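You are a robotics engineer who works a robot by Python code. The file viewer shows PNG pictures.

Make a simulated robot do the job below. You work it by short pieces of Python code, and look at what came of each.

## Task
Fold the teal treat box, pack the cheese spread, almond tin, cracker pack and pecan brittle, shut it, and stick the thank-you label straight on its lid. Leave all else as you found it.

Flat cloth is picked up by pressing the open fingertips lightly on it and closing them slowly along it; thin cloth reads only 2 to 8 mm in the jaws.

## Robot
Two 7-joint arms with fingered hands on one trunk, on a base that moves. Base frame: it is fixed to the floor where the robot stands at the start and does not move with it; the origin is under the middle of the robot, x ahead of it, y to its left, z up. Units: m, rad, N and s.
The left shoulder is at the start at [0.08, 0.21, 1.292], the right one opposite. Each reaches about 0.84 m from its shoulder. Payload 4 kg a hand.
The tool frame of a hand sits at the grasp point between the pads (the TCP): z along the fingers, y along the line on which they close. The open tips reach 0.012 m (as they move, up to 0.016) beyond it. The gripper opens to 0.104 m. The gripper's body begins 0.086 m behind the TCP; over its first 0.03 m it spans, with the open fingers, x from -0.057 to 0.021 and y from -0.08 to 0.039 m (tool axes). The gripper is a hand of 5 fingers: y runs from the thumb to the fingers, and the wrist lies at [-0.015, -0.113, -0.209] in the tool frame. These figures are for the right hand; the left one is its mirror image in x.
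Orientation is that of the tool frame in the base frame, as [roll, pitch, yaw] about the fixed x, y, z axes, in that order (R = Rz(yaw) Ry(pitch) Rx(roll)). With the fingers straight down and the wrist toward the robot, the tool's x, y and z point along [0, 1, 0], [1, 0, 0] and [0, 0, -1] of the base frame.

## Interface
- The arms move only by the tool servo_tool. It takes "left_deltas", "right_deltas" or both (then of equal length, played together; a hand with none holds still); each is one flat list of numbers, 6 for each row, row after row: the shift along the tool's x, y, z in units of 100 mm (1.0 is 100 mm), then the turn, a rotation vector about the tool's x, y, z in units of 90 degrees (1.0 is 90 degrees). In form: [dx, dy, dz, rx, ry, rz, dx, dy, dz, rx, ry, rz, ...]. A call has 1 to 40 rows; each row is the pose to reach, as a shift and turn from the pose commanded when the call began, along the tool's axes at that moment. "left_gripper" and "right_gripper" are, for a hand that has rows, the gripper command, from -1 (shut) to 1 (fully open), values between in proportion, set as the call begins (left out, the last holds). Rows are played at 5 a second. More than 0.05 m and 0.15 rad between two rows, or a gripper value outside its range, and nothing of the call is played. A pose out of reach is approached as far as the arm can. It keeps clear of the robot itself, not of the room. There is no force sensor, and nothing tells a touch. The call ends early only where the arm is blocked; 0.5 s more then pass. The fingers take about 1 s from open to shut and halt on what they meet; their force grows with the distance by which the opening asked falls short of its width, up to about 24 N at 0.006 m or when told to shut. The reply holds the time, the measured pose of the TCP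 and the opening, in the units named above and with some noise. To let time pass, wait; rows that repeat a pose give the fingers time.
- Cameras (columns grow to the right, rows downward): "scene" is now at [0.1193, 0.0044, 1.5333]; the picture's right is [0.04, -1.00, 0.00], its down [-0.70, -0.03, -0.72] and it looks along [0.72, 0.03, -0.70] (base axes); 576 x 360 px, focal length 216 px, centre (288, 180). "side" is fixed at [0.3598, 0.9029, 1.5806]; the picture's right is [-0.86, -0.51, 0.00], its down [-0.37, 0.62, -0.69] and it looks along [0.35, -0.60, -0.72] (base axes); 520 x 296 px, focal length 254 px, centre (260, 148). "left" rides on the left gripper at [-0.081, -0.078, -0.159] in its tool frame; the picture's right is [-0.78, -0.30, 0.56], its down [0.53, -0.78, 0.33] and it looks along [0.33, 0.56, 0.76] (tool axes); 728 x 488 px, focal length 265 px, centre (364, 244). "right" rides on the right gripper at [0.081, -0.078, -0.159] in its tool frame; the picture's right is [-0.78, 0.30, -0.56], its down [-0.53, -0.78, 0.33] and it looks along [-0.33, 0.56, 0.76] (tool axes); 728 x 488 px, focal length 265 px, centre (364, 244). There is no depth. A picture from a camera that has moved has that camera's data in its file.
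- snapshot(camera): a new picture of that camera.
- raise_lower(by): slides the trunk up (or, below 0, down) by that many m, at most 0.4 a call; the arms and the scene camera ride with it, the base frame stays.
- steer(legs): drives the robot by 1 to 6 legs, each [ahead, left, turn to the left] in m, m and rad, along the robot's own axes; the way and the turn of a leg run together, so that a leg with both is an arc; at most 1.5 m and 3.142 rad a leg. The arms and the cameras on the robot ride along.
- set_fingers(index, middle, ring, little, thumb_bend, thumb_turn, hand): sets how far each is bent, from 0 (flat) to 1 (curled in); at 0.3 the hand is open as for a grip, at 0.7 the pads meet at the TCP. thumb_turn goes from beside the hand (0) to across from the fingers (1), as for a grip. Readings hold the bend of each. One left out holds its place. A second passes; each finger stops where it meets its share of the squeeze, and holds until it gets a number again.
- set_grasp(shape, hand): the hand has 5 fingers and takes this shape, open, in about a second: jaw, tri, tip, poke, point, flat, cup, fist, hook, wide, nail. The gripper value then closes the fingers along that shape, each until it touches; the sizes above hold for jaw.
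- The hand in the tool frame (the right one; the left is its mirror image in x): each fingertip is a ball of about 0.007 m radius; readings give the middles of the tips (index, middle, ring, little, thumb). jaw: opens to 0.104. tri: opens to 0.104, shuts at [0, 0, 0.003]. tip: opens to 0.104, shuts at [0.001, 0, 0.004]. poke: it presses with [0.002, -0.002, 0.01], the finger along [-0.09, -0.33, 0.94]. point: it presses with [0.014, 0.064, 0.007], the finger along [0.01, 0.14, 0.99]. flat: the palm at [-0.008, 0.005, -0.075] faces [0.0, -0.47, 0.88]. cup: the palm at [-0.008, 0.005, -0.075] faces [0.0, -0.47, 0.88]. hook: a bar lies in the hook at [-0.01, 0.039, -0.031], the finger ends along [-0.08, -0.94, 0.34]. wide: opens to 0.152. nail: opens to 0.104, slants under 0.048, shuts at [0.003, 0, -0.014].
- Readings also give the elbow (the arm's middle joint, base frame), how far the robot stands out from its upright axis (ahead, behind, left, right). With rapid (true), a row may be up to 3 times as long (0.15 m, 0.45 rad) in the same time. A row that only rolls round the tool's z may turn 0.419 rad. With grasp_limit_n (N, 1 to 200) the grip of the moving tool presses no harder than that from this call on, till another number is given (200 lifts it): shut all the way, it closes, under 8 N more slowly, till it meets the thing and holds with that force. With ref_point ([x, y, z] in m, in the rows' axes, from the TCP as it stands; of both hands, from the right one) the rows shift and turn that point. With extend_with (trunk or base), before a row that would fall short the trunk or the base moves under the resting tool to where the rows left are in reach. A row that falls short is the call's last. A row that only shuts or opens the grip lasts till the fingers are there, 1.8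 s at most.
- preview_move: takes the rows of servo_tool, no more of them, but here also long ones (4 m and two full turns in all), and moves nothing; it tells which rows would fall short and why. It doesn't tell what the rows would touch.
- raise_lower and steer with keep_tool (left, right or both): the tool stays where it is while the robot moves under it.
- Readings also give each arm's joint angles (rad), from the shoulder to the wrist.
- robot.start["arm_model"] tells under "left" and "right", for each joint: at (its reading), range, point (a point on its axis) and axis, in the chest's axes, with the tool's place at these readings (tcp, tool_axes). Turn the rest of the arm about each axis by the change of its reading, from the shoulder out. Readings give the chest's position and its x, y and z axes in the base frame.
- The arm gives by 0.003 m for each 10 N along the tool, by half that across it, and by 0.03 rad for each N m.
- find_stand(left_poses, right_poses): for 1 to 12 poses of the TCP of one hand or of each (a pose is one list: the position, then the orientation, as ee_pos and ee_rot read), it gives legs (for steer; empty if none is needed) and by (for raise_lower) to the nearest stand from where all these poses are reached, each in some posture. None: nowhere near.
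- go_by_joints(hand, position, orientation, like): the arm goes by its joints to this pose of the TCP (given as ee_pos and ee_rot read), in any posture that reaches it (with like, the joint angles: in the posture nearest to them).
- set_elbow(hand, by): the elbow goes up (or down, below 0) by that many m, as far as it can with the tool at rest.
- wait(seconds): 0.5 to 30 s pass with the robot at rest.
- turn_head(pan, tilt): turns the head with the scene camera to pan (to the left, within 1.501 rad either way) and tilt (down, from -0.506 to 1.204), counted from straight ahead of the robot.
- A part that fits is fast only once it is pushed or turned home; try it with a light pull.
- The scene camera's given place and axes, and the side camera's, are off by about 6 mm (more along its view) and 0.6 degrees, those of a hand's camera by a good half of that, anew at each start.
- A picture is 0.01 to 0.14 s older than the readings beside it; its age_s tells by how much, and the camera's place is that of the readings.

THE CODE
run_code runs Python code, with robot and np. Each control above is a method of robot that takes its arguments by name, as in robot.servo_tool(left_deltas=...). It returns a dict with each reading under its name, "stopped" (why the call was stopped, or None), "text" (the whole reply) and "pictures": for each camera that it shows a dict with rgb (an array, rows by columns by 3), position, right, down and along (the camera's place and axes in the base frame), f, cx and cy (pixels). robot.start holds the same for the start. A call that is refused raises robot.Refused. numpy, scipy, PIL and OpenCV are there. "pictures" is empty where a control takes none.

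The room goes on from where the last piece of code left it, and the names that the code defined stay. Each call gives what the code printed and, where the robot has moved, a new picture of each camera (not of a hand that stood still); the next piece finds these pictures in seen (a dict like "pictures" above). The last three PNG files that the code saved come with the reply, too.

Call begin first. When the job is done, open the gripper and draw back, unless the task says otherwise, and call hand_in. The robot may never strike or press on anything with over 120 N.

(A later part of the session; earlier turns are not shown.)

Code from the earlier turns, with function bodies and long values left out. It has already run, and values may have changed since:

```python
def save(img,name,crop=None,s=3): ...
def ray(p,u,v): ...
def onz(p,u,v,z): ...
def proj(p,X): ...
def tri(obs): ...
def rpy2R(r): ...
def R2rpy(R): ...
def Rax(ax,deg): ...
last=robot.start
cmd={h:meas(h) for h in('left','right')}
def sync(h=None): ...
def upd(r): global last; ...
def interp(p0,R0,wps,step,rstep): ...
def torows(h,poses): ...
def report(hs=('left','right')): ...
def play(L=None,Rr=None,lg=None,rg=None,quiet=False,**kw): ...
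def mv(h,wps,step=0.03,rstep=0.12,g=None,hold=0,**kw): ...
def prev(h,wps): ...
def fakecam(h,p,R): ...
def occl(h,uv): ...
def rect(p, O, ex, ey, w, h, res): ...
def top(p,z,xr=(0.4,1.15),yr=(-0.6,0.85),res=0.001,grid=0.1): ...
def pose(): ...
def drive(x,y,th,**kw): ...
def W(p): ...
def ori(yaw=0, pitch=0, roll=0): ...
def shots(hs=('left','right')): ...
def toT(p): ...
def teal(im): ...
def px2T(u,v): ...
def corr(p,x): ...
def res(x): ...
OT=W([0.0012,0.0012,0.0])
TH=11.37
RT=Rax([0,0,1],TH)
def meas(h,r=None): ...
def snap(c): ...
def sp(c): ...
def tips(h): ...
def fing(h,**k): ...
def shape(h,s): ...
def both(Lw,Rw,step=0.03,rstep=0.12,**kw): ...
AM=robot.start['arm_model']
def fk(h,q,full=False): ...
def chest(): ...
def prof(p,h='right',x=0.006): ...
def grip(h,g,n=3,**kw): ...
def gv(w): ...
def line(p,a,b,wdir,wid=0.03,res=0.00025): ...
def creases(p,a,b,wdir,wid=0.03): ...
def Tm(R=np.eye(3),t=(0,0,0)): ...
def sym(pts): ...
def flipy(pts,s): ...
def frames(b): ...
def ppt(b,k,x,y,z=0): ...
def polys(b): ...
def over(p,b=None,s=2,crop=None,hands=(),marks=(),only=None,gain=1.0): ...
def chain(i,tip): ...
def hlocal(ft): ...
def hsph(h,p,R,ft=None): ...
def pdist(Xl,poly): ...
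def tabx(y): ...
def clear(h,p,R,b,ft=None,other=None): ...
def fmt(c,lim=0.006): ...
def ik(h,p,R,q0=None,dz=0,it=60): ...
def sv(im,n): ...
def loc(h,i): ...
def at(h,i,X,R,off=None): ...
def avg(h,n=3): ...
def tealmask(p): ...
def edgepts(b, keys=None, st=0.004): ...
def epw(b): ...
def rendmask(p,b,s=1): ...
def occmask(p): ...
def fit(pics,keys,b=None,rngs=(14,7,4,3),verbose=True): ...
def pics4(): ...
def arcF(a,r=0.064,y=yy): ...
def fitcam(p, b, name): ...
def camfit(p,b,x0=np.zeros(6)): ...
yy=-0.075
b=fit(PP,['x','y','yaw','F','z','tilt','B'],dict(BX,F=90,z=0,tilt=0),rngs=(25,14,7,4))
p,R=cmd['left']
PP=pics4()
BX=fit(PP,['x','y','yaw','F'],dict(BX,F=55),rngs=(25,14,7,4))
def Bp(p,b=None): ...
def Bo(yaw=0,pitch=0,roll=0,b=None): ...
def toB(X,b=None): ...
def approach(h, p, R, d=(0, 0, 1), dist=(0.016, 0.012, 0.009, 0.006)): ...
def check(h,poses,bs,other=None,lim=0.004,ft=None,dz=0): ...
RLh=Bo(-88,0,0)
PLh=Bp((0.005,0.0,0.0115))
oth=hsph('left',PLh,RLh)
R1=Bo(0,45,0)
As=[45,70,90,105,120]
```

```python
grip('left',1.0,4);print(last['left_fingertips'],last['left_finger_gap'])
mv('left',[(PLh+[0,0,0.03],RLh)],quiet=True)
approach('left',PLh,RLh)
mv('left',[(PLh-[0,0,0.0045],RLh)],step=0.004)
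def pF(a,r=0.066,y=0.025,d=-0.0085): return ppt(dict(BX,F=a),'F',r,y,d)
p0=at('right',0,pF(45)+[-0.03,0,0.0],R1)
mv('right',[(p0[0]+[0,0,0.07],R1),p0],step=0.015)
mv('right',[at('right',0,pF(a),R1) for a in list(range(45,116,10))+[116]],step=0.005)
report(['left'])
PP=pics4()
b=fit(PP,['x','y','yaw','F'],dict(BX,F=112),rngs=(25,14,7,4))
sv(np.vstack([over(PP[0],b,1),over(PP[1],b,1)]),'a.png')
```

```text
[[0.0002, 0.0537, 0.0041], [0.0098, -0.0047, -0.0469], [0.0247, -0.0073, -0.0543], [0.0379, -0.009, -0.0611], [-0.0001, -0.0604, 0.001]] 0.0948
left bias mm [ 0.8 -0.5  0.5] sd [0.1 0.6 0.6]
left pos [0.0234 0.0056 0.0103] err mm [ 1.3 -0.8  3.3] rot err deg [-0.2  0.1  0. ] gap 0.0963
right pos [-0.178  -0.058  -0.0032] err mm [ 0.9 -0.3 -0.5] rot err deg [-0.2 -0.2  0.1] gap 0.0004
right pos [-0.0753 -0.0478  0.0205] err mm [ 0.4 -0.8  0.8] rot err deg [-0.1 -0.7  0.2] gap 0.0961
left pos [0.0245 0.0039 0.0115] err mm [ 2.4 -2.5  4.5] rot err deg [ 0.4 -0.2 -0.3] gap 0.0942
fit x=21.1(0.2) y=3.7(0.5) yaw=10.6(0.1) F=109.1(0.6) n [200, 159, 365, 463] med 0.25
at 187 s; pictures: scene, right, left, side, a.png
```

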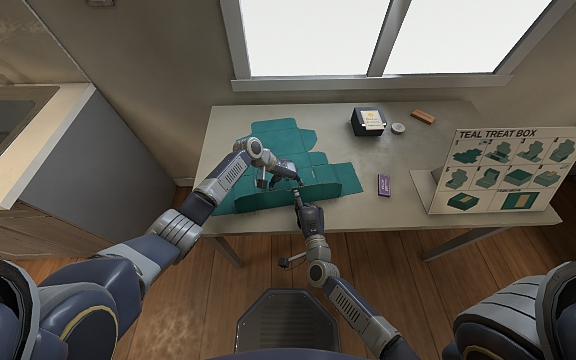

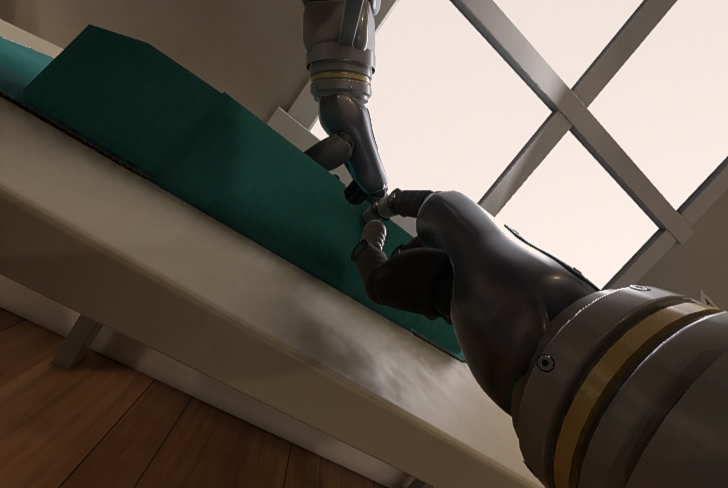

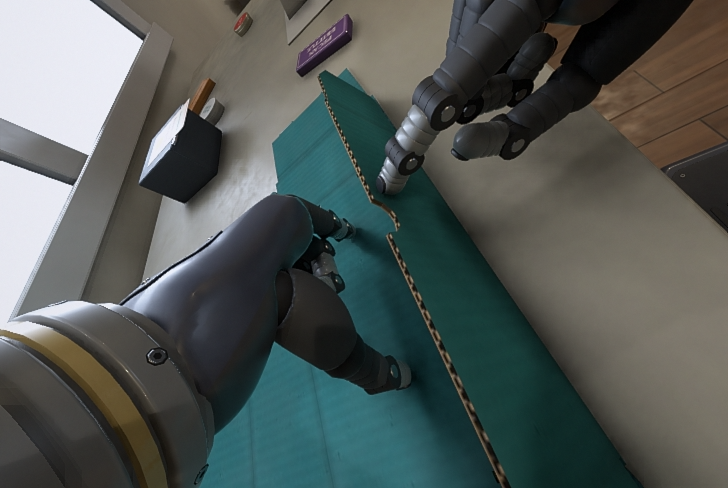

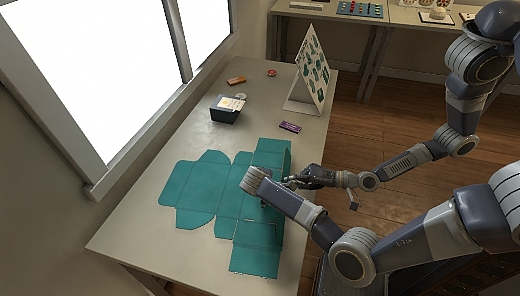

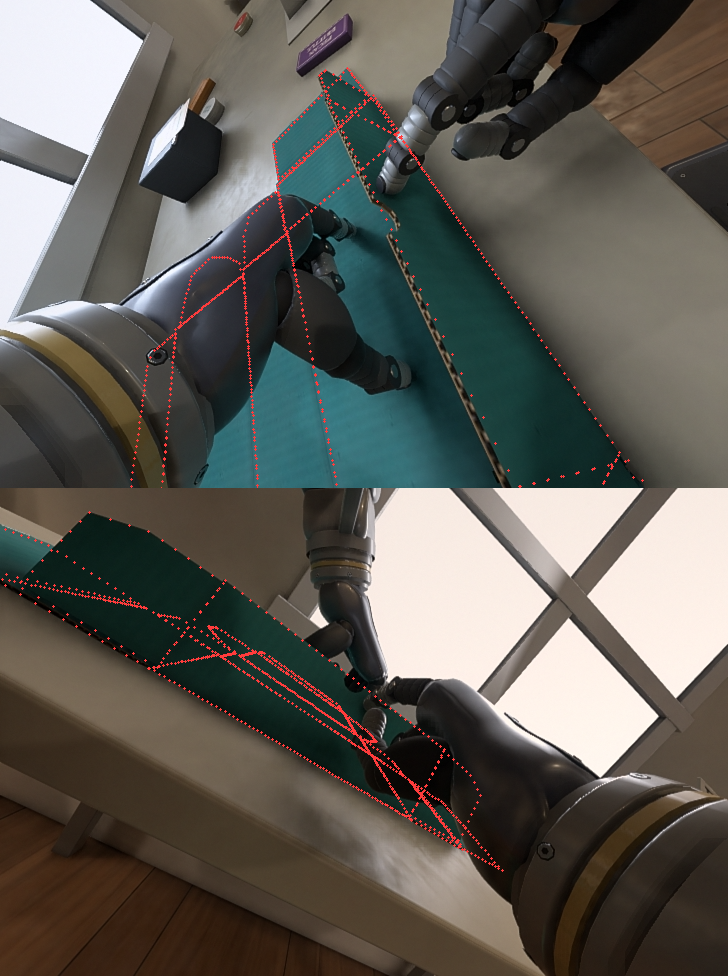

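```python
BX=b
mv('right',[at('right',0,pF(a),R1) for a in (114,119)],step=0.003)
PP=pics4()
b=fit(PP,['x','y','yaw','F'],dict(BX,F=117),rngs=(14,7,4))
mv('right',[at('right',0,pF(a),R1) for a in (105,90,75)]+[at('right',0,pF(75)+[-0.02,0,0.03],R1)],step=0.006)
PP=pics4()
BX=fit(PP,['x','y','yaw','F'],dict(b,F=88),rngs=(25,14,7,4))
sv(np.vstack([over(PP[0],BX,1),over(PP[1],BX,1)]),'a.png')
```

```text
right pos [-0.0687 -0.0511  0.0174] err mm [-1.  -0.7  0.7] rot err deg [-0.2 -0.4  0.2] gap 0.0961
fit x=21.1(0.2) y=4.5(0.7) yaw=10.6(0.1) F=115.7(0.6) n [195, 143, 361, 456] med 0.29
right pos [-0.1354 -0.0599  0.0503] err mm [-0.4 -0.6  1.1] rot err deg [-0.2 -0.   0.1] gap 0.0961
fit x=21.9(0.6) y=3.9(1.3) yaw=10.5(0.1) F=85.4(0.4) n [147, 222, 400, 442] med 0.25
at 195 s; pictures: scene, right, side, a.png
```

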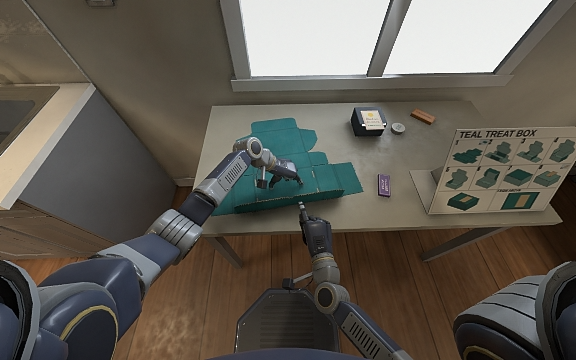

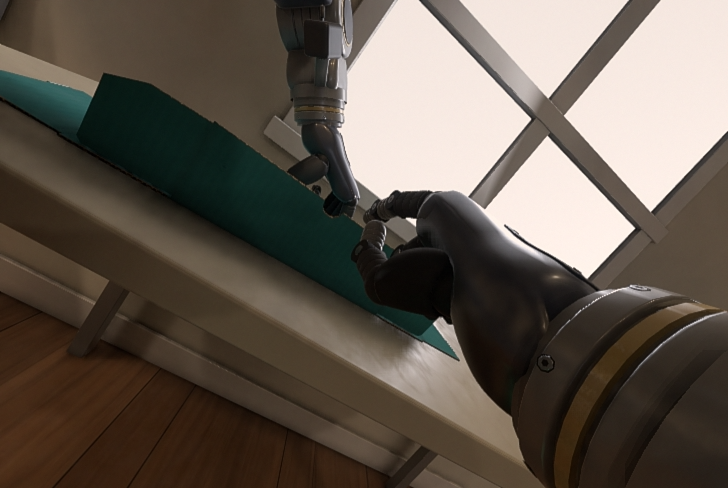

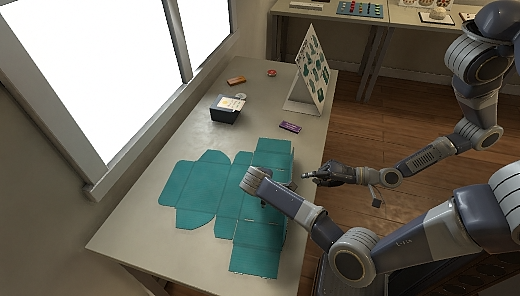

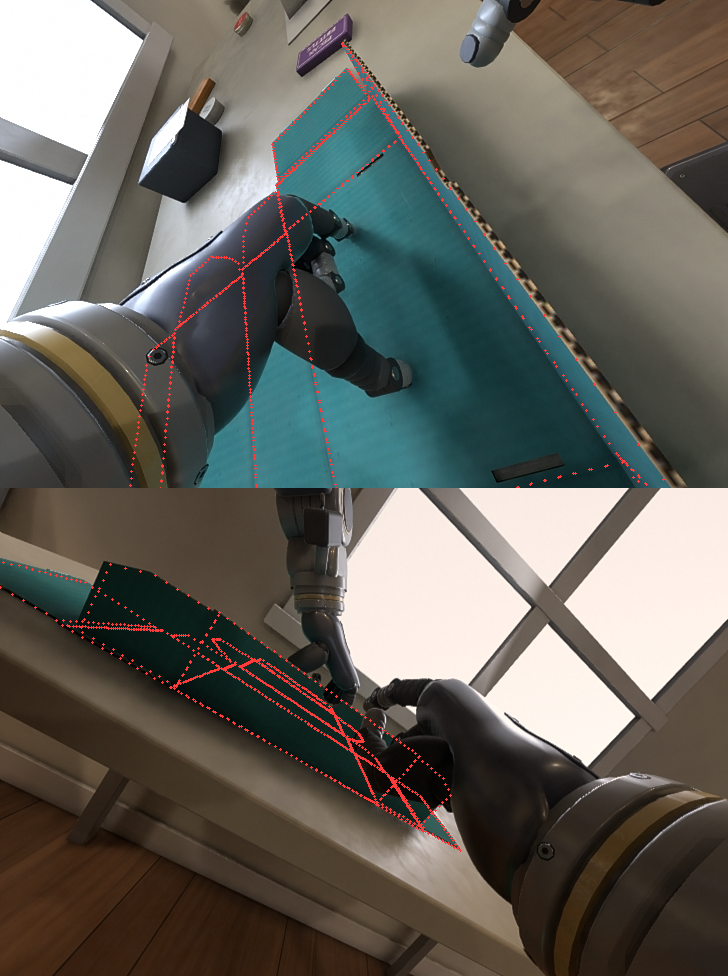

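```python
mv('right',[at('right',0,pF(a),R1) for a in (80,95,110,122.5)],step=0.005)
mv('right',[at('right',0,pF(a),R1) for a in (105,90,78)]+[at('right',0,pF(78)+[-0.02,0,0.03],R1)],step=0.006)
PP=pics4()
BX=fit(PP,['x','y','yaw','F'],dict(BX,F=88),rngs=(14,7,4))
p,R=cmd['left'];mv('left',[(p+[0,0,0.02],R),(p+[0.0,0.0,0.12],R)],step=0.012)
p,R=cmd['right'];mv('right',[(p+[0,0,0.08],R),((-0.06,-0.16,0.16),ori(20,10,0))],step=0.02)
print(last['trunk travel left (down, up)'],last['stands out'])
```

```text
right pos [-0.0628 -0.0498  0.0184] err mm [-0.1  0.6  1.1] rot err deg [-0.  -0.5  0.2] gap 0.0961
right pos [-0.1323 -0.0583  0.0479] err mm [0.1 0.2 0.1] rot err deg [-0.2  0.   0. ] gap 0.0001
fit x=20.7(0.8) y=3.8(1.1) yaw=10.5(0.1) F=89.5(0.6) n [148, 222, 404, 487] med 0.33
left pos [0.0227 0.0061 0.1285] err mm [ 0.6 -0.3  1.5] rot err deg [ 0.   0.1 -0.1] gap 0.096
right pos [-0.0594 -0.1629  0.1607] err mm [ 0.6 -2.9  0.7] rot err deg [-0.   0.2  0. ] gap 0.0001
[-0.667, 0.173] [0.598, 0.27, 0.334, 0.299]
at 212 s; pictures: scene, right, left, side
```

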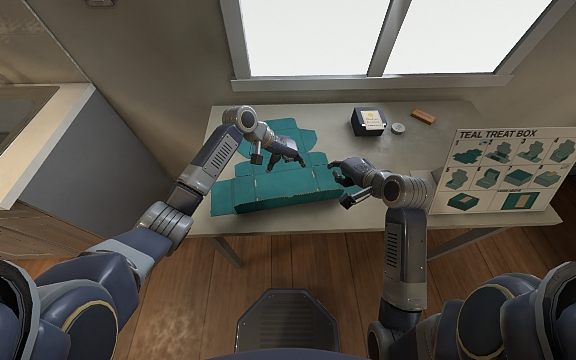

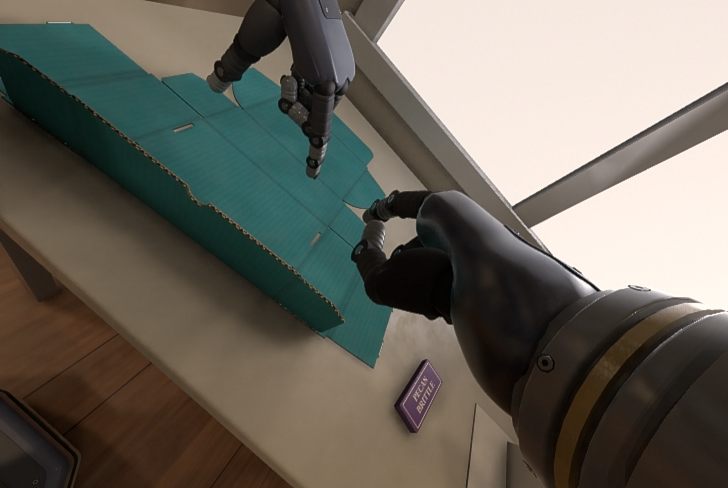

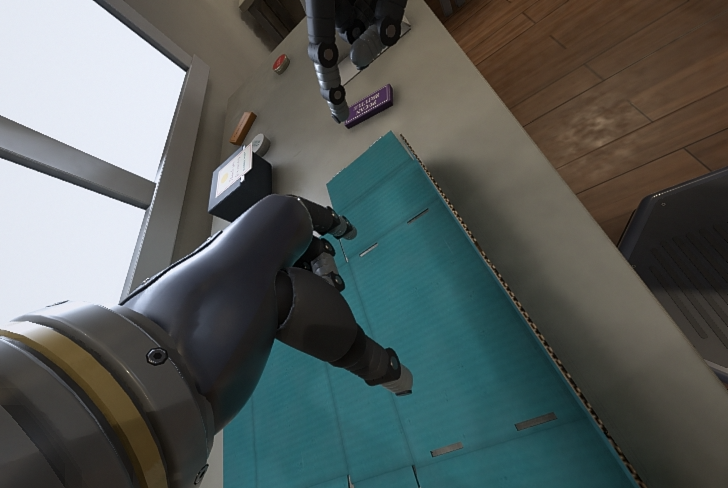

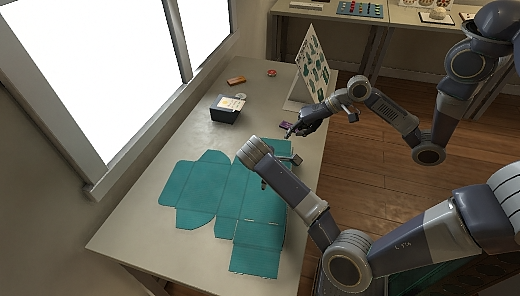

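```python
_chest=chest;CH=None
def chest():
    return CH if CH is not None else _chest()
def standat(x,y,yaw,dz=0):
    global CH
    CH=(np.array([x,y,0.492+dz]),Rax([0,0,1],yaw))
def driveT(x,y,yaw,**kw):
    w=W([x,y,0]);old=dict(cmd);drive(w[0],w[1],np.radians(TH+yaw),**kw)
def ikb(h,p,R,q0=None):
    best=None
    seeds=[q0,None,AM[h]['at'],[0.0,1.0,0,1.2,0,0,0]] if q0 is not None else [None,AM[h]['at'],[0.0,1.0,0,1.2,0,0,0]]
    for s in seeds:
        r=ik(h,p,R,s)
        if r[1]<0.003 and r[2]>0.05: return r
        if best is None or r[1]<best[1]: best=r
    return best
tests=[(Bp((0.245,0.15,0.007)),Bo(-80,0,0)),(Bp((0.245,0.15,0.007)),Bo(-60,0,0)),(Bp((0.20,0.15,0.12)),Rax([0,1,0],-30)@Bo(-70,0,0)),
 (Bp((0.2,0.12,0.0)),Bo(-80,40,0)),(Bp((0.10,0.12,0.15)),Bo(-80,40,0)),(Bp((0.0,0.12,0.13)),Bo(-80,40,0))]
for st in [(-0.507,0,0,0),(-0.42,-0.03,5,0),(-0.42,-0.03,5,-0.08),(-0.40,-0.07,10,-0.05),(-0.40,0.03,0,-0.05),(-0.38,0.06,-5,-0.08)]:
    standat(*st);print(st,[tuple(np.round(ikb('left',*t)[1:],2).tolist()) for t in tests],np.round(ikb('right',Bp((-0.03,0,0.012)),Bo(20,0,0))[1:],2))
CH=None
```

```text
(-0.507, 0, 0, 0) [(0.4, 0.0), (0.18, 0.0), (0.0, 0.83), (0.57, 0.0), (0.0, 0.63), (0.0, 0.61)] [0.   1.09]
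(-0.42, -0.03, 5, 0) [(0.33, 0.0), (0.01, 0.01), (0.0, 1.06), (0.42, 0.0), (0.0, 0.57), (0.0, 0.44)] [0.   0.96]
(-0.42, -0.03, 5, -0.08) [(0.08, 0.0), (0.0, 0.39), (0.0, 0.91), (0.22, 0.0), (0.0, 0.58), (0.0, 0.44)] [0.   0.74]
(-0.4, -0.07, 10, -0.05) [(0.29, 0.0), (0.0, 0.11), (0.0, 0.92), (0.3, 0.0), (0.0, 0.53), (0.0, 0.41)] [0.   0.79]
(-0.4, 0.03, 0, -0.05) [(0.0, 0.35), (0.0, 0.69), (0.0, 0.97), (0.0, 0.19), (0.0, 0.62), (0.0, 0.41)] [0.   0.73]
(-0.38, 0.06, -5, -0.08) [(0.0, 0.74), (0.0, 0.84), (0.0, 0.84), (0.0, 0.7), (0.0, 0.58), (0.0, 0.38)] [0.   0.62]
at 212 s; pictures: none, as the robot has not moved
```

```python
s=sp('scene');print('counter corner',onz(s,88,83,0.1),onz(s,20,190,0.1),'table far left',onz(s,211,105,0),'sill',onz(s,232,92,0.12))
both([((0.0,0.16,0.22),ori(-50,0,0))],[((-0.12,-0.14,0.22),ori(15,0,0))])
driveT(-0.402,0.03,0)
r=upd(robot.raise_lower(by=-0.07));sync()
upd(robot.turn_head(pan=0,tilt=1.05))
print(chest(),last['left_elbow'],last['right_elbow']);report()
shape('left','nail');shape('right','tri');upd(robot.wait(seconds=1.5))
grip('left',gv(0.046),5);grip('right',gv(0.06),5)
print(last['left_fingertips'],last['right_fingertips'])
```

```text
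counter corner [0.5318 0.9499 0.1   ] [-0.0521  0.88    0.1   ] table far left [0.5013 0.3915 0.    ] sill [0.437  0.2502 0.12  ]
left pos [0.001  0.1615 0.2185] err mm [ 1.   1.5 -1.5] rot err deg [-0.  -0.3  0. ] gap 0.0959
right pos [-0.1188 -0.1415  0.2199] err mm [ 1.2 -1.5 -0.1] rot err deg [ 0.   0.1 -0.1] gap 0.0001
None [0.1877 0.3958 0.193 ]
(array([-0.4019,  0.0335,  0.423 ]), array([[ 1.    , -0.0014,  0.0021],
       [ 0.0014,  1.    ,  0.0003],
       [-0.0021, -0.0003,  1.    ]])) [0.3393, 0.7451, 0.9764] [0.3377, 0.1854, 0.9188]
left pos [0.1083 0.1931 0.1494] err mm [ 0.9 -1.1 -0.1] rot err deg [0.1 0.1 0. ] gap 0.0959
right pos [-0.012  -0.1095  0.1503] err mm [ 0.2  0.2 -0.4] rot err deg [-0.   0.1  0. ] gap 0.0001
[[-0.0014, 0.0297, -0.0138], [0.0098, -0.0047, -0.0469], [0.0247, -0.0073, -0.0543], [0.0357, -0.0083, -0.0612], [-0.0009, -0.0301, -0.0153]] [[0.0081, 0.0371, 0.0043], [-0.0077, 0.0372, 0.0039], [-0.0243, -0.0071, -0.055], [-0.0361, -0.0088, -0.0624], [0.0007, -0.0379, 0.0035]]
at 228 s; pictures: scene, right, left, side
```

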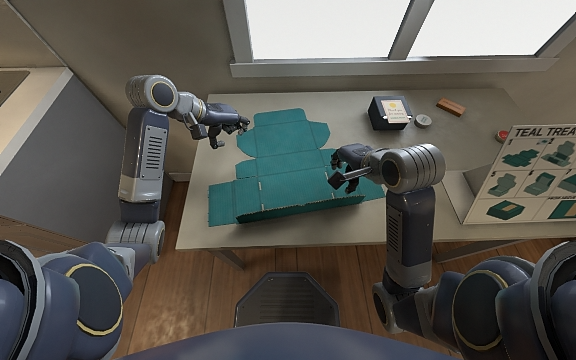

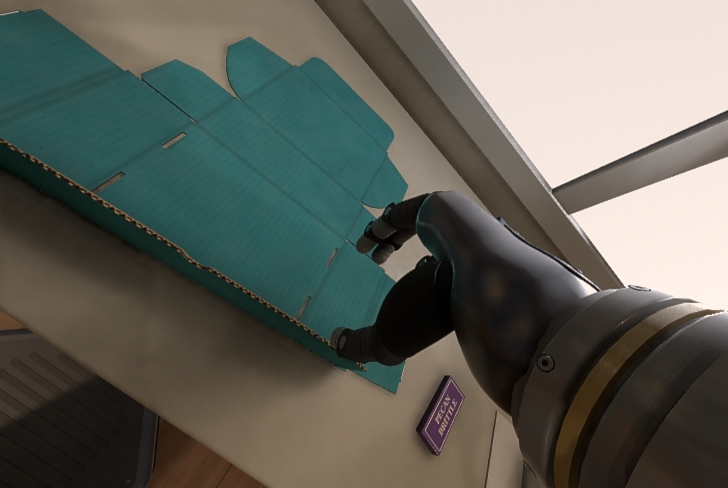

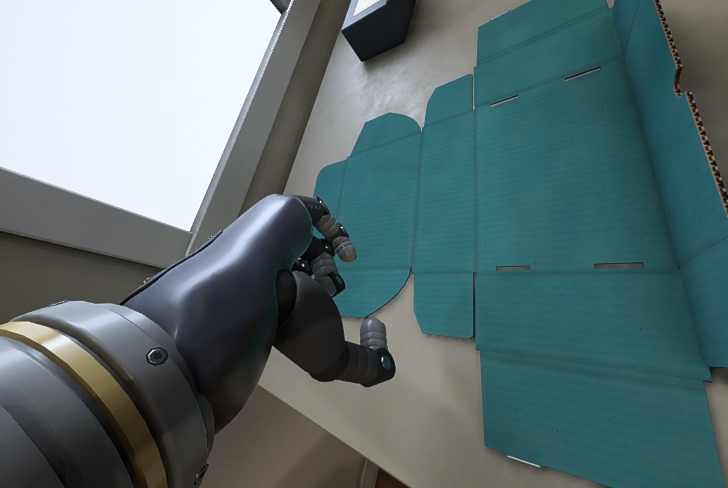

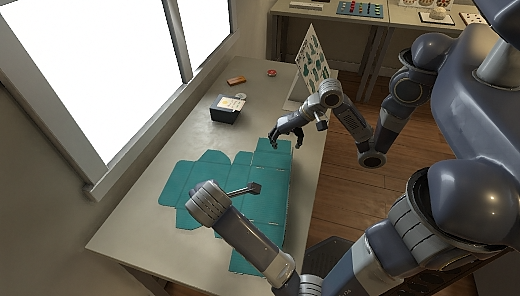

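```python
PP=pics4();BX=fit(PP,['x','y','yaw','F'],BX,rngs=(14,7,4))
def elb(h):
    return RT.T@(np.array(last[h+'_elbow'])-OT)
grip('right',1.0,5);fing('left',index=0.0);upd(robot.wait(seconds=2))
print(last['left_fingertips'],last['right_fingertips'])
RRh=Bo(75,0,0);PRh=Bp((0.025,0.0,0.012))
print(ikb('right',PRh,RRh)[1:],fmt(clear('right',PRh,RRh,BX),0.012))
mv('right',[(PRh+[0,0,0.13],RRh)]);print(elb('right'))
mv('right',[(PRh+[0,0,0.03],RRh)],quiet=True);print(elb('right'))
approach('right',PRh,RRh)
mv('right',[(PRh-[0,0,0.004],RRh)],step=0.004)
RLn=Bo(-82,0,0)
pn=at('left',4,Bp((0.245,0.195,0.0085)),RLn)
print(ikb('left',*pn)[1:],fmt(clear('left',*pn,BX),0.012))
mv('left',[(pn[0]+[0,0,0.05],RLn)],quiet=True)
approach('left',*pn)
mv('left',[(pn[0]+[0,0,0.002],RLn)],step=0.004);print(tips('left')[[0,4]],elb('left'))
```

```text
fit x=20.8(0.3) y=6.2(0.4) yaw=10.3(0.1) F=89.5(0.3) n [309, 412, 451, 434] med 0.42
[[-0.0104, 0.0901, -0.0194], [0.0098, -0.0047, -0.0469], [0.0247, -0.0073, -0.0543], [0.0357, -0.0083, -0.0612], [-0.0009, -0.0301, -0.0153]] [[0.008, 0.059, 0.0036], [-0.0083, 0.0593, 0.0037], [-0.0243, -0.0071, -0.055], [-0.0361, -0.0088, -0.0624], [-0.0003, -0.0588, 0.002]]
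(np.float64(3.938999068534793e-06), np.float64(0.6466194399811038)) base/middle3:-1 base/index3:-1 base/thumb3:0 table/middle3:1 table/index3:1 table/thumb3:2
right pos [0.0457 0.0128 0.1416] err mm [ 0.3  2.1 -0.4] rot err deg [-0.1  0.2  0.3] gap 0.0973
[-0.159  -0.2272  0.176 ]
[-0.2061 -0.2252  0.1483]
right bias mm [-0.2  0.8 -0.9] sd [0.9 0.6 0.5]
right pos [0.0453 0.0096 0.0117] err mm [-0.  -1.1  3.7] rot err deg [ 1.  -0.4  0.1] gap 0.0969
(np.float64(2.023290699241304e-06), np.float64(0.2108188195497658)) table/thumb3:1 table/thumb2:8 Lid/index3:9 DL/thumb3:10 table/index3:11
left bias mm [ 0.7 -2.7  0.5] sd [0.4 0.6 1.2]
left pos [ 0.2373  0.2152 -0.0044] err mm [0.2 1.5 0.4] rot err deg [-0.  -0.1 -0.1] gap 0.1128
[[0.256  0.1207 0.0205]
 [0.2271 0.2435 0.0109]] [-0.0811  0.3142  0.2604]
at 251 s; pictures: scene, right, left, side
```

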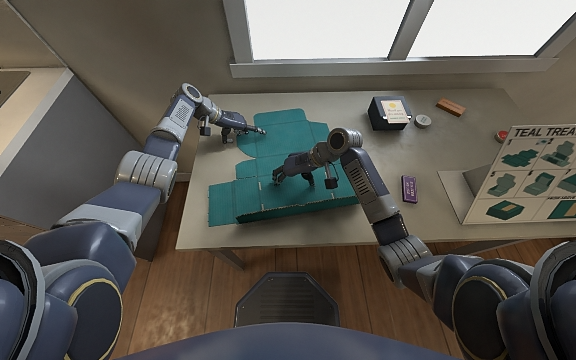

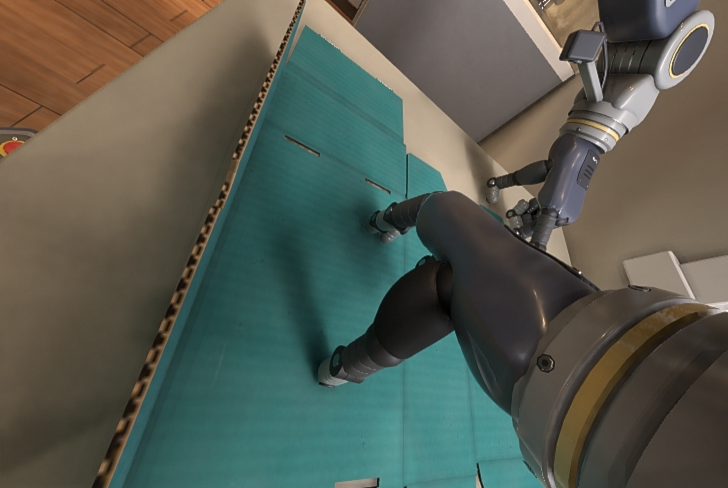

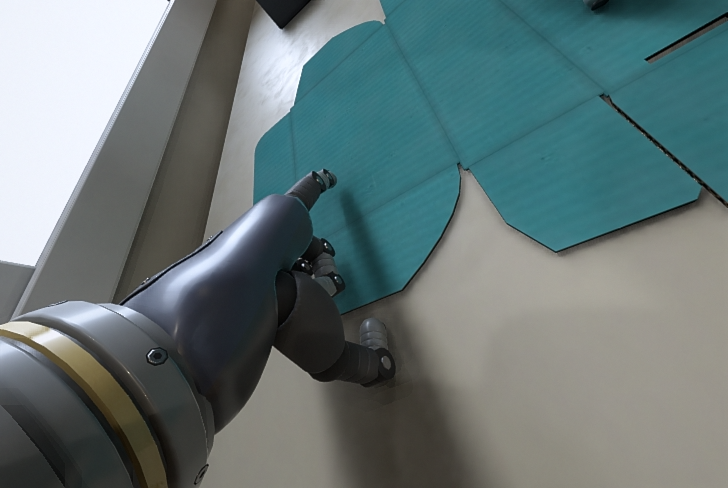

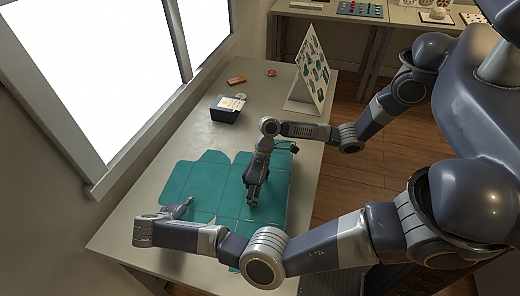

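```python
for dz in (0.001,0.0,-0.001,-0.002):
    mv('left',[(pn[0]+[0,0,dz],RLn)],step=0.004,quiet=True,hold=1);print(dz,toB(tips('left')[4]),(meas('left')[0]-cmd['left'][0])[2].round(4),last['left_fingertips'][4])
ims=[]
dirn=Rax([0,0,1],BX['yaw'])@[0,-1,0]
for s in (0.008,0.012,0.016,0.020):
    mv('left',[(pn[0]+[0,0,-0.002]+dirn*s,RLn)],step=0.002,quiet=True,hold=1);print(s,toB(tips('left')[4]),((meas('left')[0]-cmd['left'][0])*1000).round(1),last['left_fingertips'][4])
    ims.append(over(snap('left'),BX,4,(300,270,440,400),gain=1.5))
sv(np.vstack([np.hstack(ims[:2]),np.hstack(ims[2:])]),'a.png')
```

```text
0.001 [0.2452 0.1953 0.0094] -0.0001 [-0.0009, -0.0301, -0.0153]
0.0 [0.2452 0.1953 0.0092] 0.0007 [-0.0009, -0.0301, -0.0153]
-0.001 [0.2452 0.1953 0.0092] 0.0017 [-0.0009, -0.0301, -0.0153]
-0.002 [0.2455 0.1951 0.0092] 0.0026 [-0.0009, -0.0301, -0.0153]
0.008 [0.2472 0.1883 0.0087] [1.8 1.7 2.1] [-0.0009, -0.0301, -0.0153]
0.012 [0.247  0.1839 0.008 ] [1.8 1.3 1.4] [-0.0009, -0.0301, -0.0153]
0.016 [0.2461 0.1823 0.0087] [0.5 3.5 2.1] [-0.0009, -0.0301, -0.0153]
0.02 [0.2471 0.1816 0.0082] [0.3 4.6 2.1] [0.0004, -0.0321, -0.0148]
at 258 s; pictures: scene, right, left, side, a.png
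```

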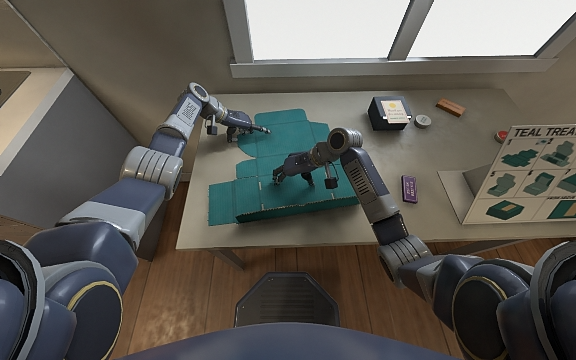

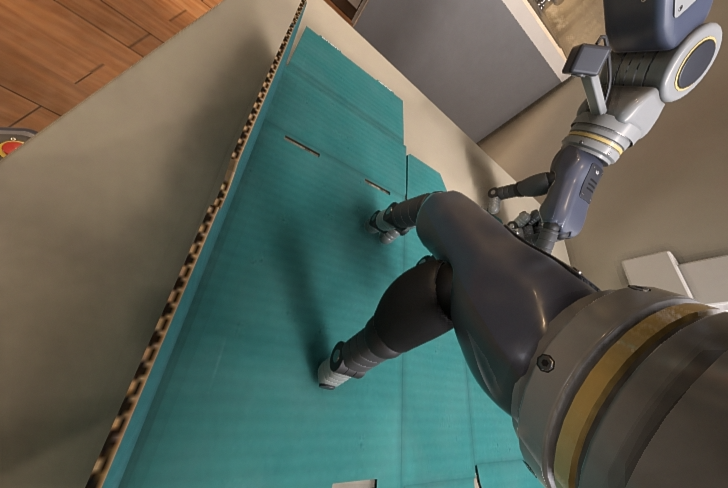

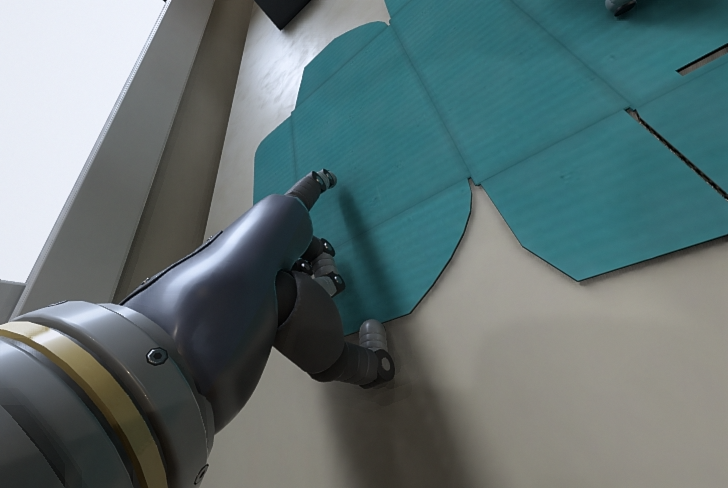

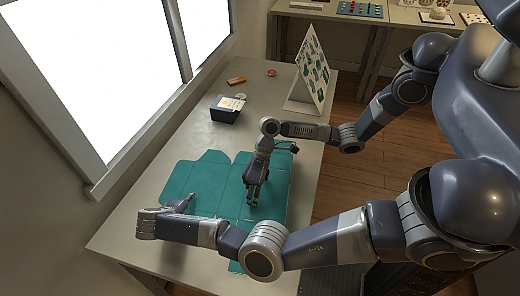

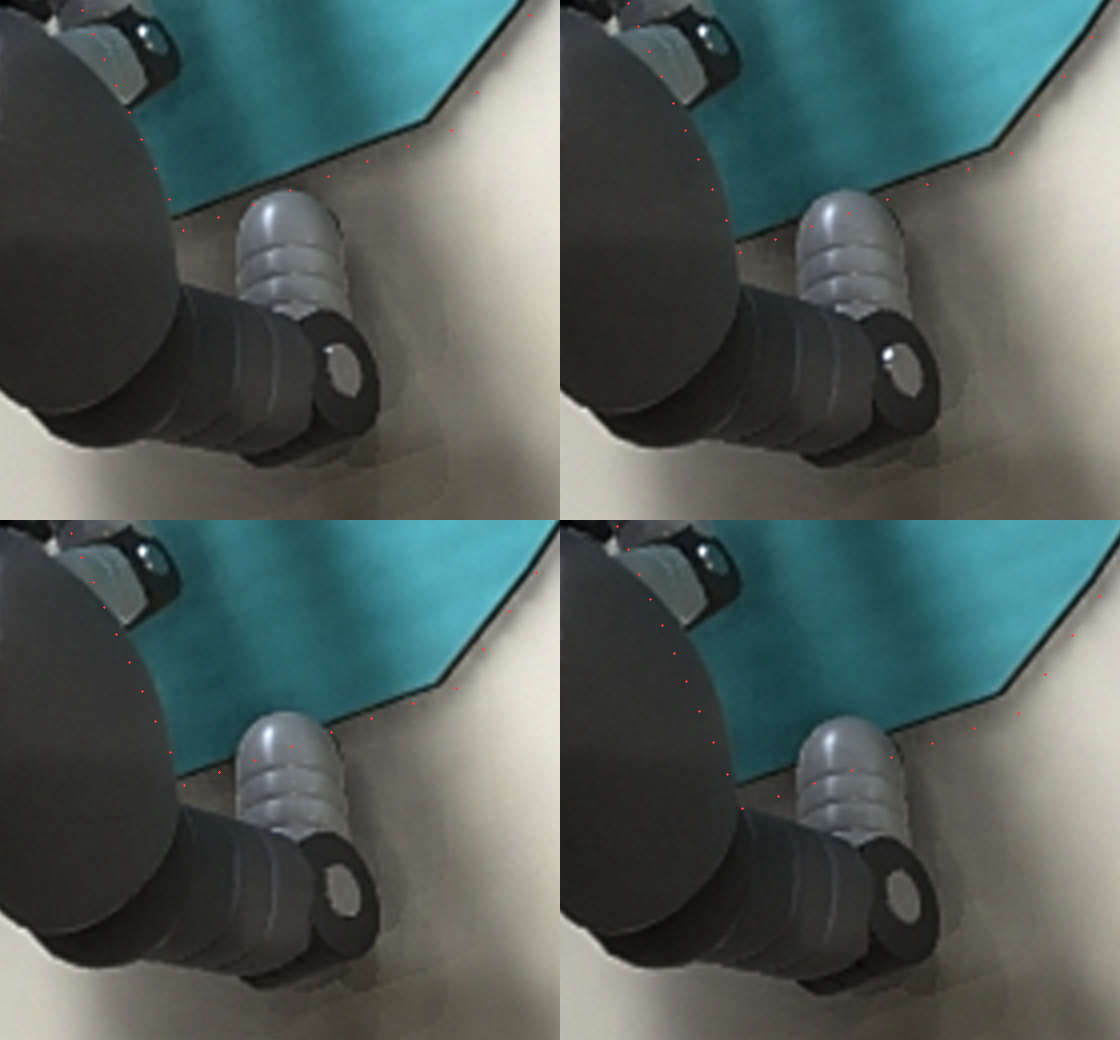

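```python
ims=[]
for s,z in ((0.020,0.002),(0.020,0.008),(0.020,0.016),(0.020,0.024)):
    mv('left',[(pn[0]+[0,0,z]+dirn*s,RLn)],step=0.002,quiet=True,hold=1);print(s,toB(tips('left')[4]),((meas('left')[0]-cmd['left'][0])*1000).round(1),last['left_fingertips'][4])
    ims.append(over(snap('left'),BX,3,(300,220,500,400),gain=1.5))
sv(np.vstack([np.hstack(ims[:2]),np.hstack(ims[2:])]),'a.png')
```

```text
0.02 [0.2477 0.1802 0.01  ] [ 1.1  3.3 -0.1] [0.0004, -0.0321, -0.0148]
0.02 [0.2458 0.1811 0.0135] [-0.   3.9 -1.5] [-0.0005, -0.0323, -0.0138]
0.02 [0.2436 0.1774 0.0236] [-0.6  1.3  0.2] [-0.0018, -0.0312, -0.0142]
0.02 [0.2446 0.1767 0.031 ] [ 0.5  0.8 -0.4] [-0.0018, -0.0312, -0.0142]
at 262 s; pictures: scene, left, side, a.png
```

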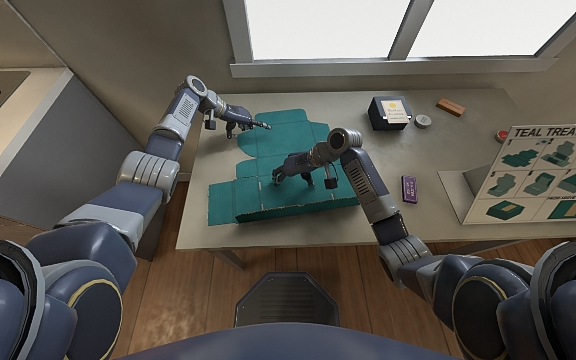

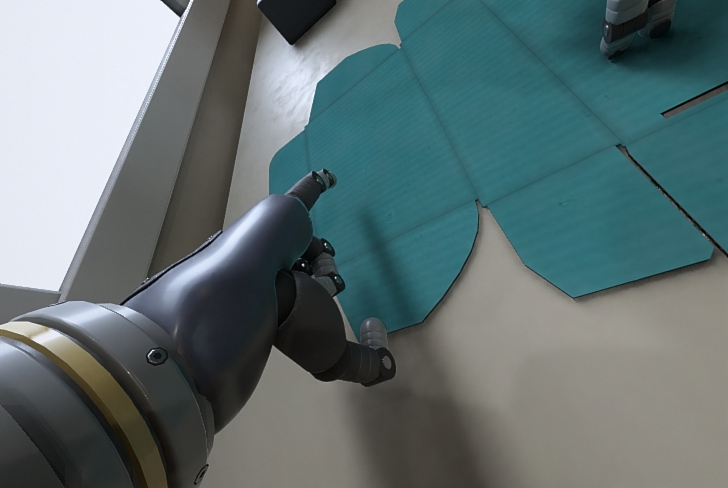

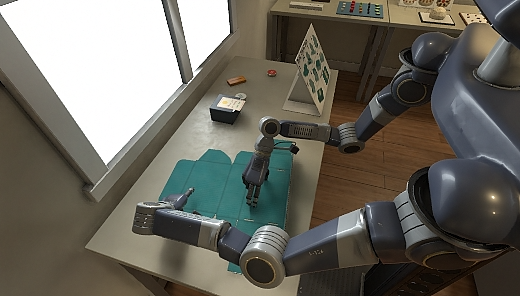

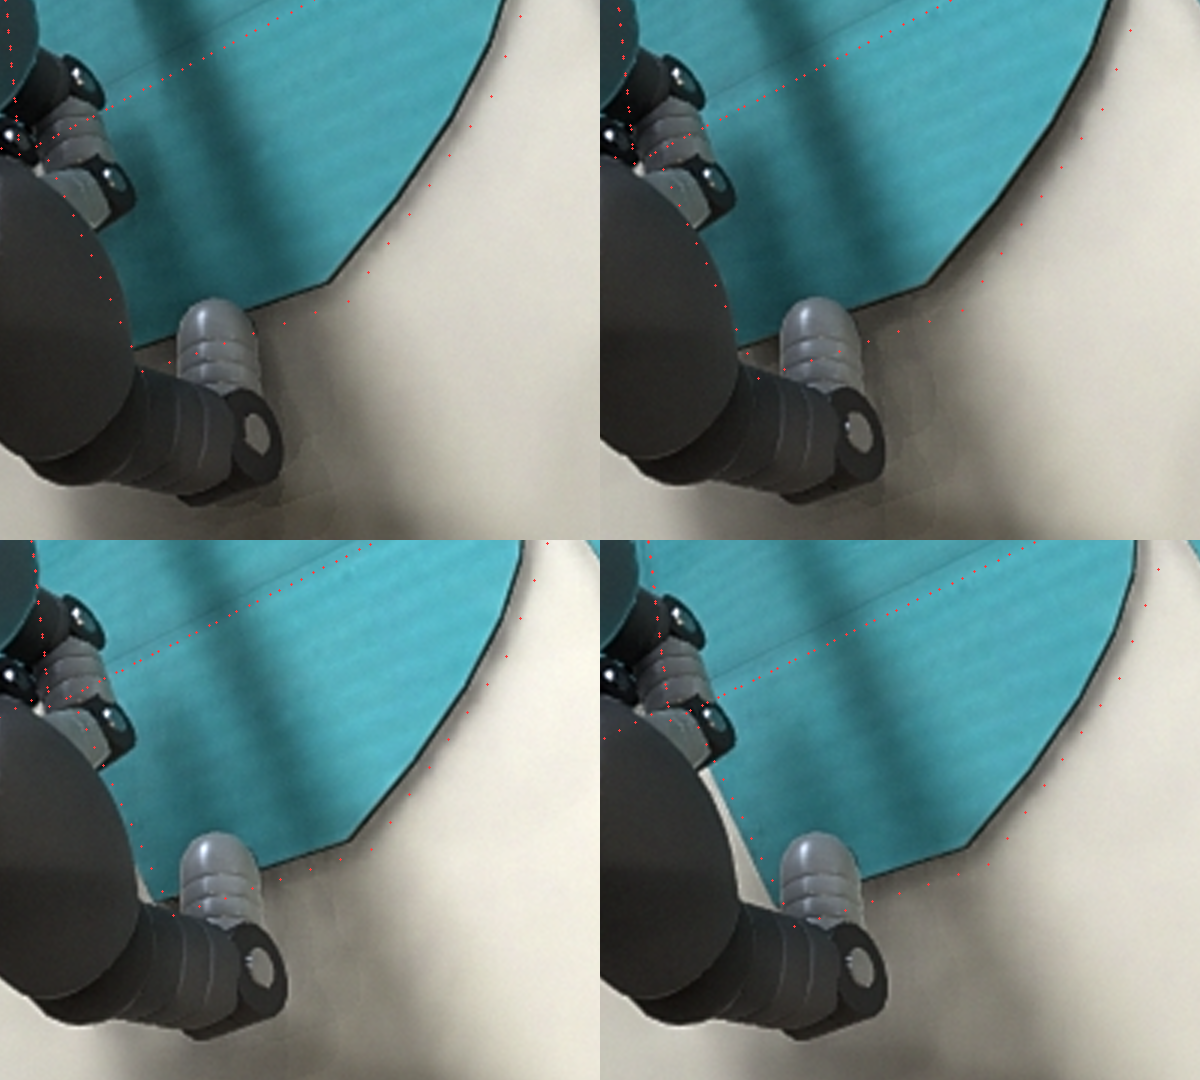

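```python
p,R=cmd['left'];mv('left',[(p+[0,0.02,0.06],R),(Bp((0.22,0.26,0.10)),Bo(-80,20,0))],step=0.02)
p,R=cmd['right'];mv('right',[(p+[0,0,0.02],R),(p+[0,0,0.11],R),(Bp((-0.076,0.03,0.13)),Bo(0,0,0))],step=0.015)
shape('left','flat');shape('right','jaw');upd(robot.wait(seconds=2));grip('right',gv(0.05),4)
PP=pics4();BX=fit(PP,['x','y','yaw','F'],BX,rngs=(14,7,4))
print(last['left_fingertips'],elb('right'),elb('left'))
def rotB(b,a): return Rax(Rax([0,0,1],b['yaw'])@[0,1,0],a)
for pit in (20,25,30):
  for yw in (-80,-90):
    R=Bo(yw,pit,0);p,R=at('left',1,Bp((0.24,0.15,0.010)),R);print(pit,yw,np.round(ikb('left',p,R)[1:],2),fmt(clear('left',p,R,None),0.012))
```

```text
left pos [0.1908 0.3027 0.101 ] err mm [0.2 1.2 1. ] rot err deg [-0.2  0.2  0.3] gap 0.1127
right pos [-0.0586  0.0213  0.1297] err mm [ 0.8 -0.8 -0.3] rot err deg [-0.1  0.1  0.1] gap 0.0983
fit x=21.2(0.3) y=7.4(0.4) yaw=9.5(0.1) F=87.4(1.5) n [299, 351, 380, 440] med 0.34
[[-0.0118, 0.0956, -0.0249], [0.0104, 0.1058, -0.019], [0.0331, 0.0987, -0.0232], [0.0551, 0.0751, -0.0362], [-0.0412, 0.0572, -0.0468]] [-0.2852 -0.192   0.1231] [-0.1422  0.3798  0.2284]
20 -80 [0.02 0.  ] table/middle3:3 table/ring3:4 table/index3:5 table/little3:8 table/middle2:9 table/thumb3:10 table/thumb2:10 table/ring2:11
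20 -90 [0.26 0.  ] table/middle3:3 table/ring3:4 table/index3:5 table/little3:8 table/middle2:9 table/thumb3:10 table/thumb2:10 table/ring2:11
25 -80 [0.2 0. ] table/middle3:3 table/thumb3:3 table/thumb2:3 table/ring3:4 table/index3:4 table/palm:4 table/thumb1:4 table/little3:5 table/wrist:7 table/middle2:7 table/ring2:8 table/little2:11
25 -90 [0.34 0.  ] table/middle3:3 table/thumb3:3 table/thumb2:3 table/ring3:4 table/index3:4 table/palm:4 table/thumb1:4 table/little3:5 table/wrist:7 table/middle2:7 table/ring2:8 table/little2:11
30 -80 [0.18 0.  ] table/palm:-11 table/wrist:-10 table/thumb1:-6 table/thumb2:-6 table/thumb3:-4 table/little3:2 table/middle3:3 table/index3:3 table/ring3:3 table/middle2:6 table/ring2:6 table/little2:6 table/ring1:11 table/middle1:11 table/little1:11 table/index2:12
30 -90 [0.42 0.  ] table/palm:-11 table/wrist:-10 table/thumb1:-6 table/thumb2:-6 table/thumb3:-4 table/little3:2 table/middle3:3 table/index3:3 table/ring3:3 table/middle2:6 table/ring2:6 table/little2:6 table/ring1:11 table/middle1:11 table/little1:11 table/index2:12
at 275 s; pictures: scene, right, left, side
```

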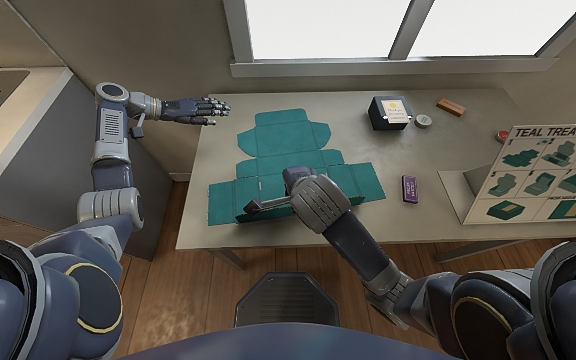

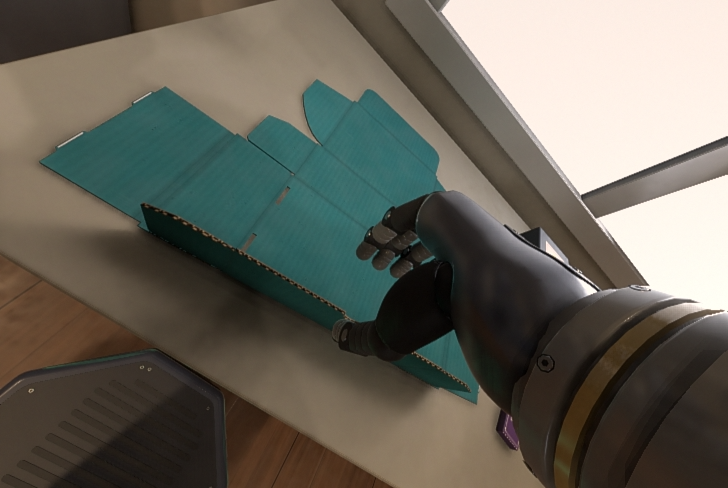

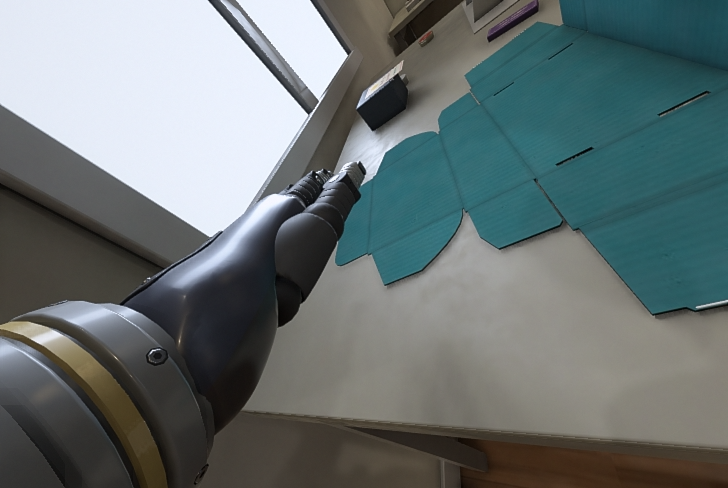

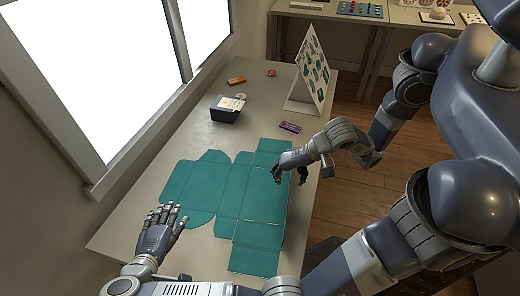

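```python
Rg=Bo(0,0,0);Pg=Bp((-0.078,0.045,0.056))
mv('right',[(Pg+[0,0,0.06],Rg),(Pg,Rg)],step=0.012)
grip('right',-1,5,grasp_limit_n=15);print(last['right_finger_gap'],last['right_fingertips'])
def tiltpose(P,R,a,b,piv=0.375):
    o=Bp((piv,0,0),b);M=rotB(b,a);return (o+M@(P-o),M@R)
mv('right',[tiltpose(Pg,Rg,a,BX) for a in (4,8,12)],step=0.008)
PP=pics4()
a=np.radians(12)
b=dict(BX,tilt=12,z=0.375*np.sin(a),x=BX['x']+0.375*(1-np.cos(a)),roll=0)
b=fit(PP,['x','y','yaw','z','tilt','roll','B','Lid'],b,rngs=(25,14,7,4))
sv(np.vstack([over(PP[0],b,1),over(PP[1],b,1)]),'a.png');print(ppt(b,'DL',0.068,-0.09),ppt(b,'DL',0.068,-0.065),ppt(b,'BL',0.072,-0.05))
```

```text
right pos [-0.0635  0.038   0.0551] err mm [-0.4 -1.  -0.9] rot err deg [-0.1  0.2  0.2] gap 0.0491
0.0 [[0.0047, 0.0054, 0.006], [-0.0115, 0.0052, 0.0026], [-0.0275, 0.0034, 0.0001], [-0.043, 0.0028, -0.0121], [0.0, -0.0078, 0.0031]]
right pos [-0.0439  0.0415  0.1489] err mm [-2.  -1.1 -0.1] rot err deg [-0.3 -0.2 -0. ] gap 0.0
fit x=24.7(0.4) y=4.7(0.4) yaw=5.9(0.1) z=74.8(0.7) tilt=13.4(0.6) roll=0.1(0.1) B=0.9(1.3) Lid=2.4(1.0) n [236, 329, 298, 401] med 0.3
[0.2445 0.2059 0.0254] [0.22   0.2034 0.0298] [0.1277 0.2054 0.0475]
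at 283 s; pictures: scene, right, side, a.png
```

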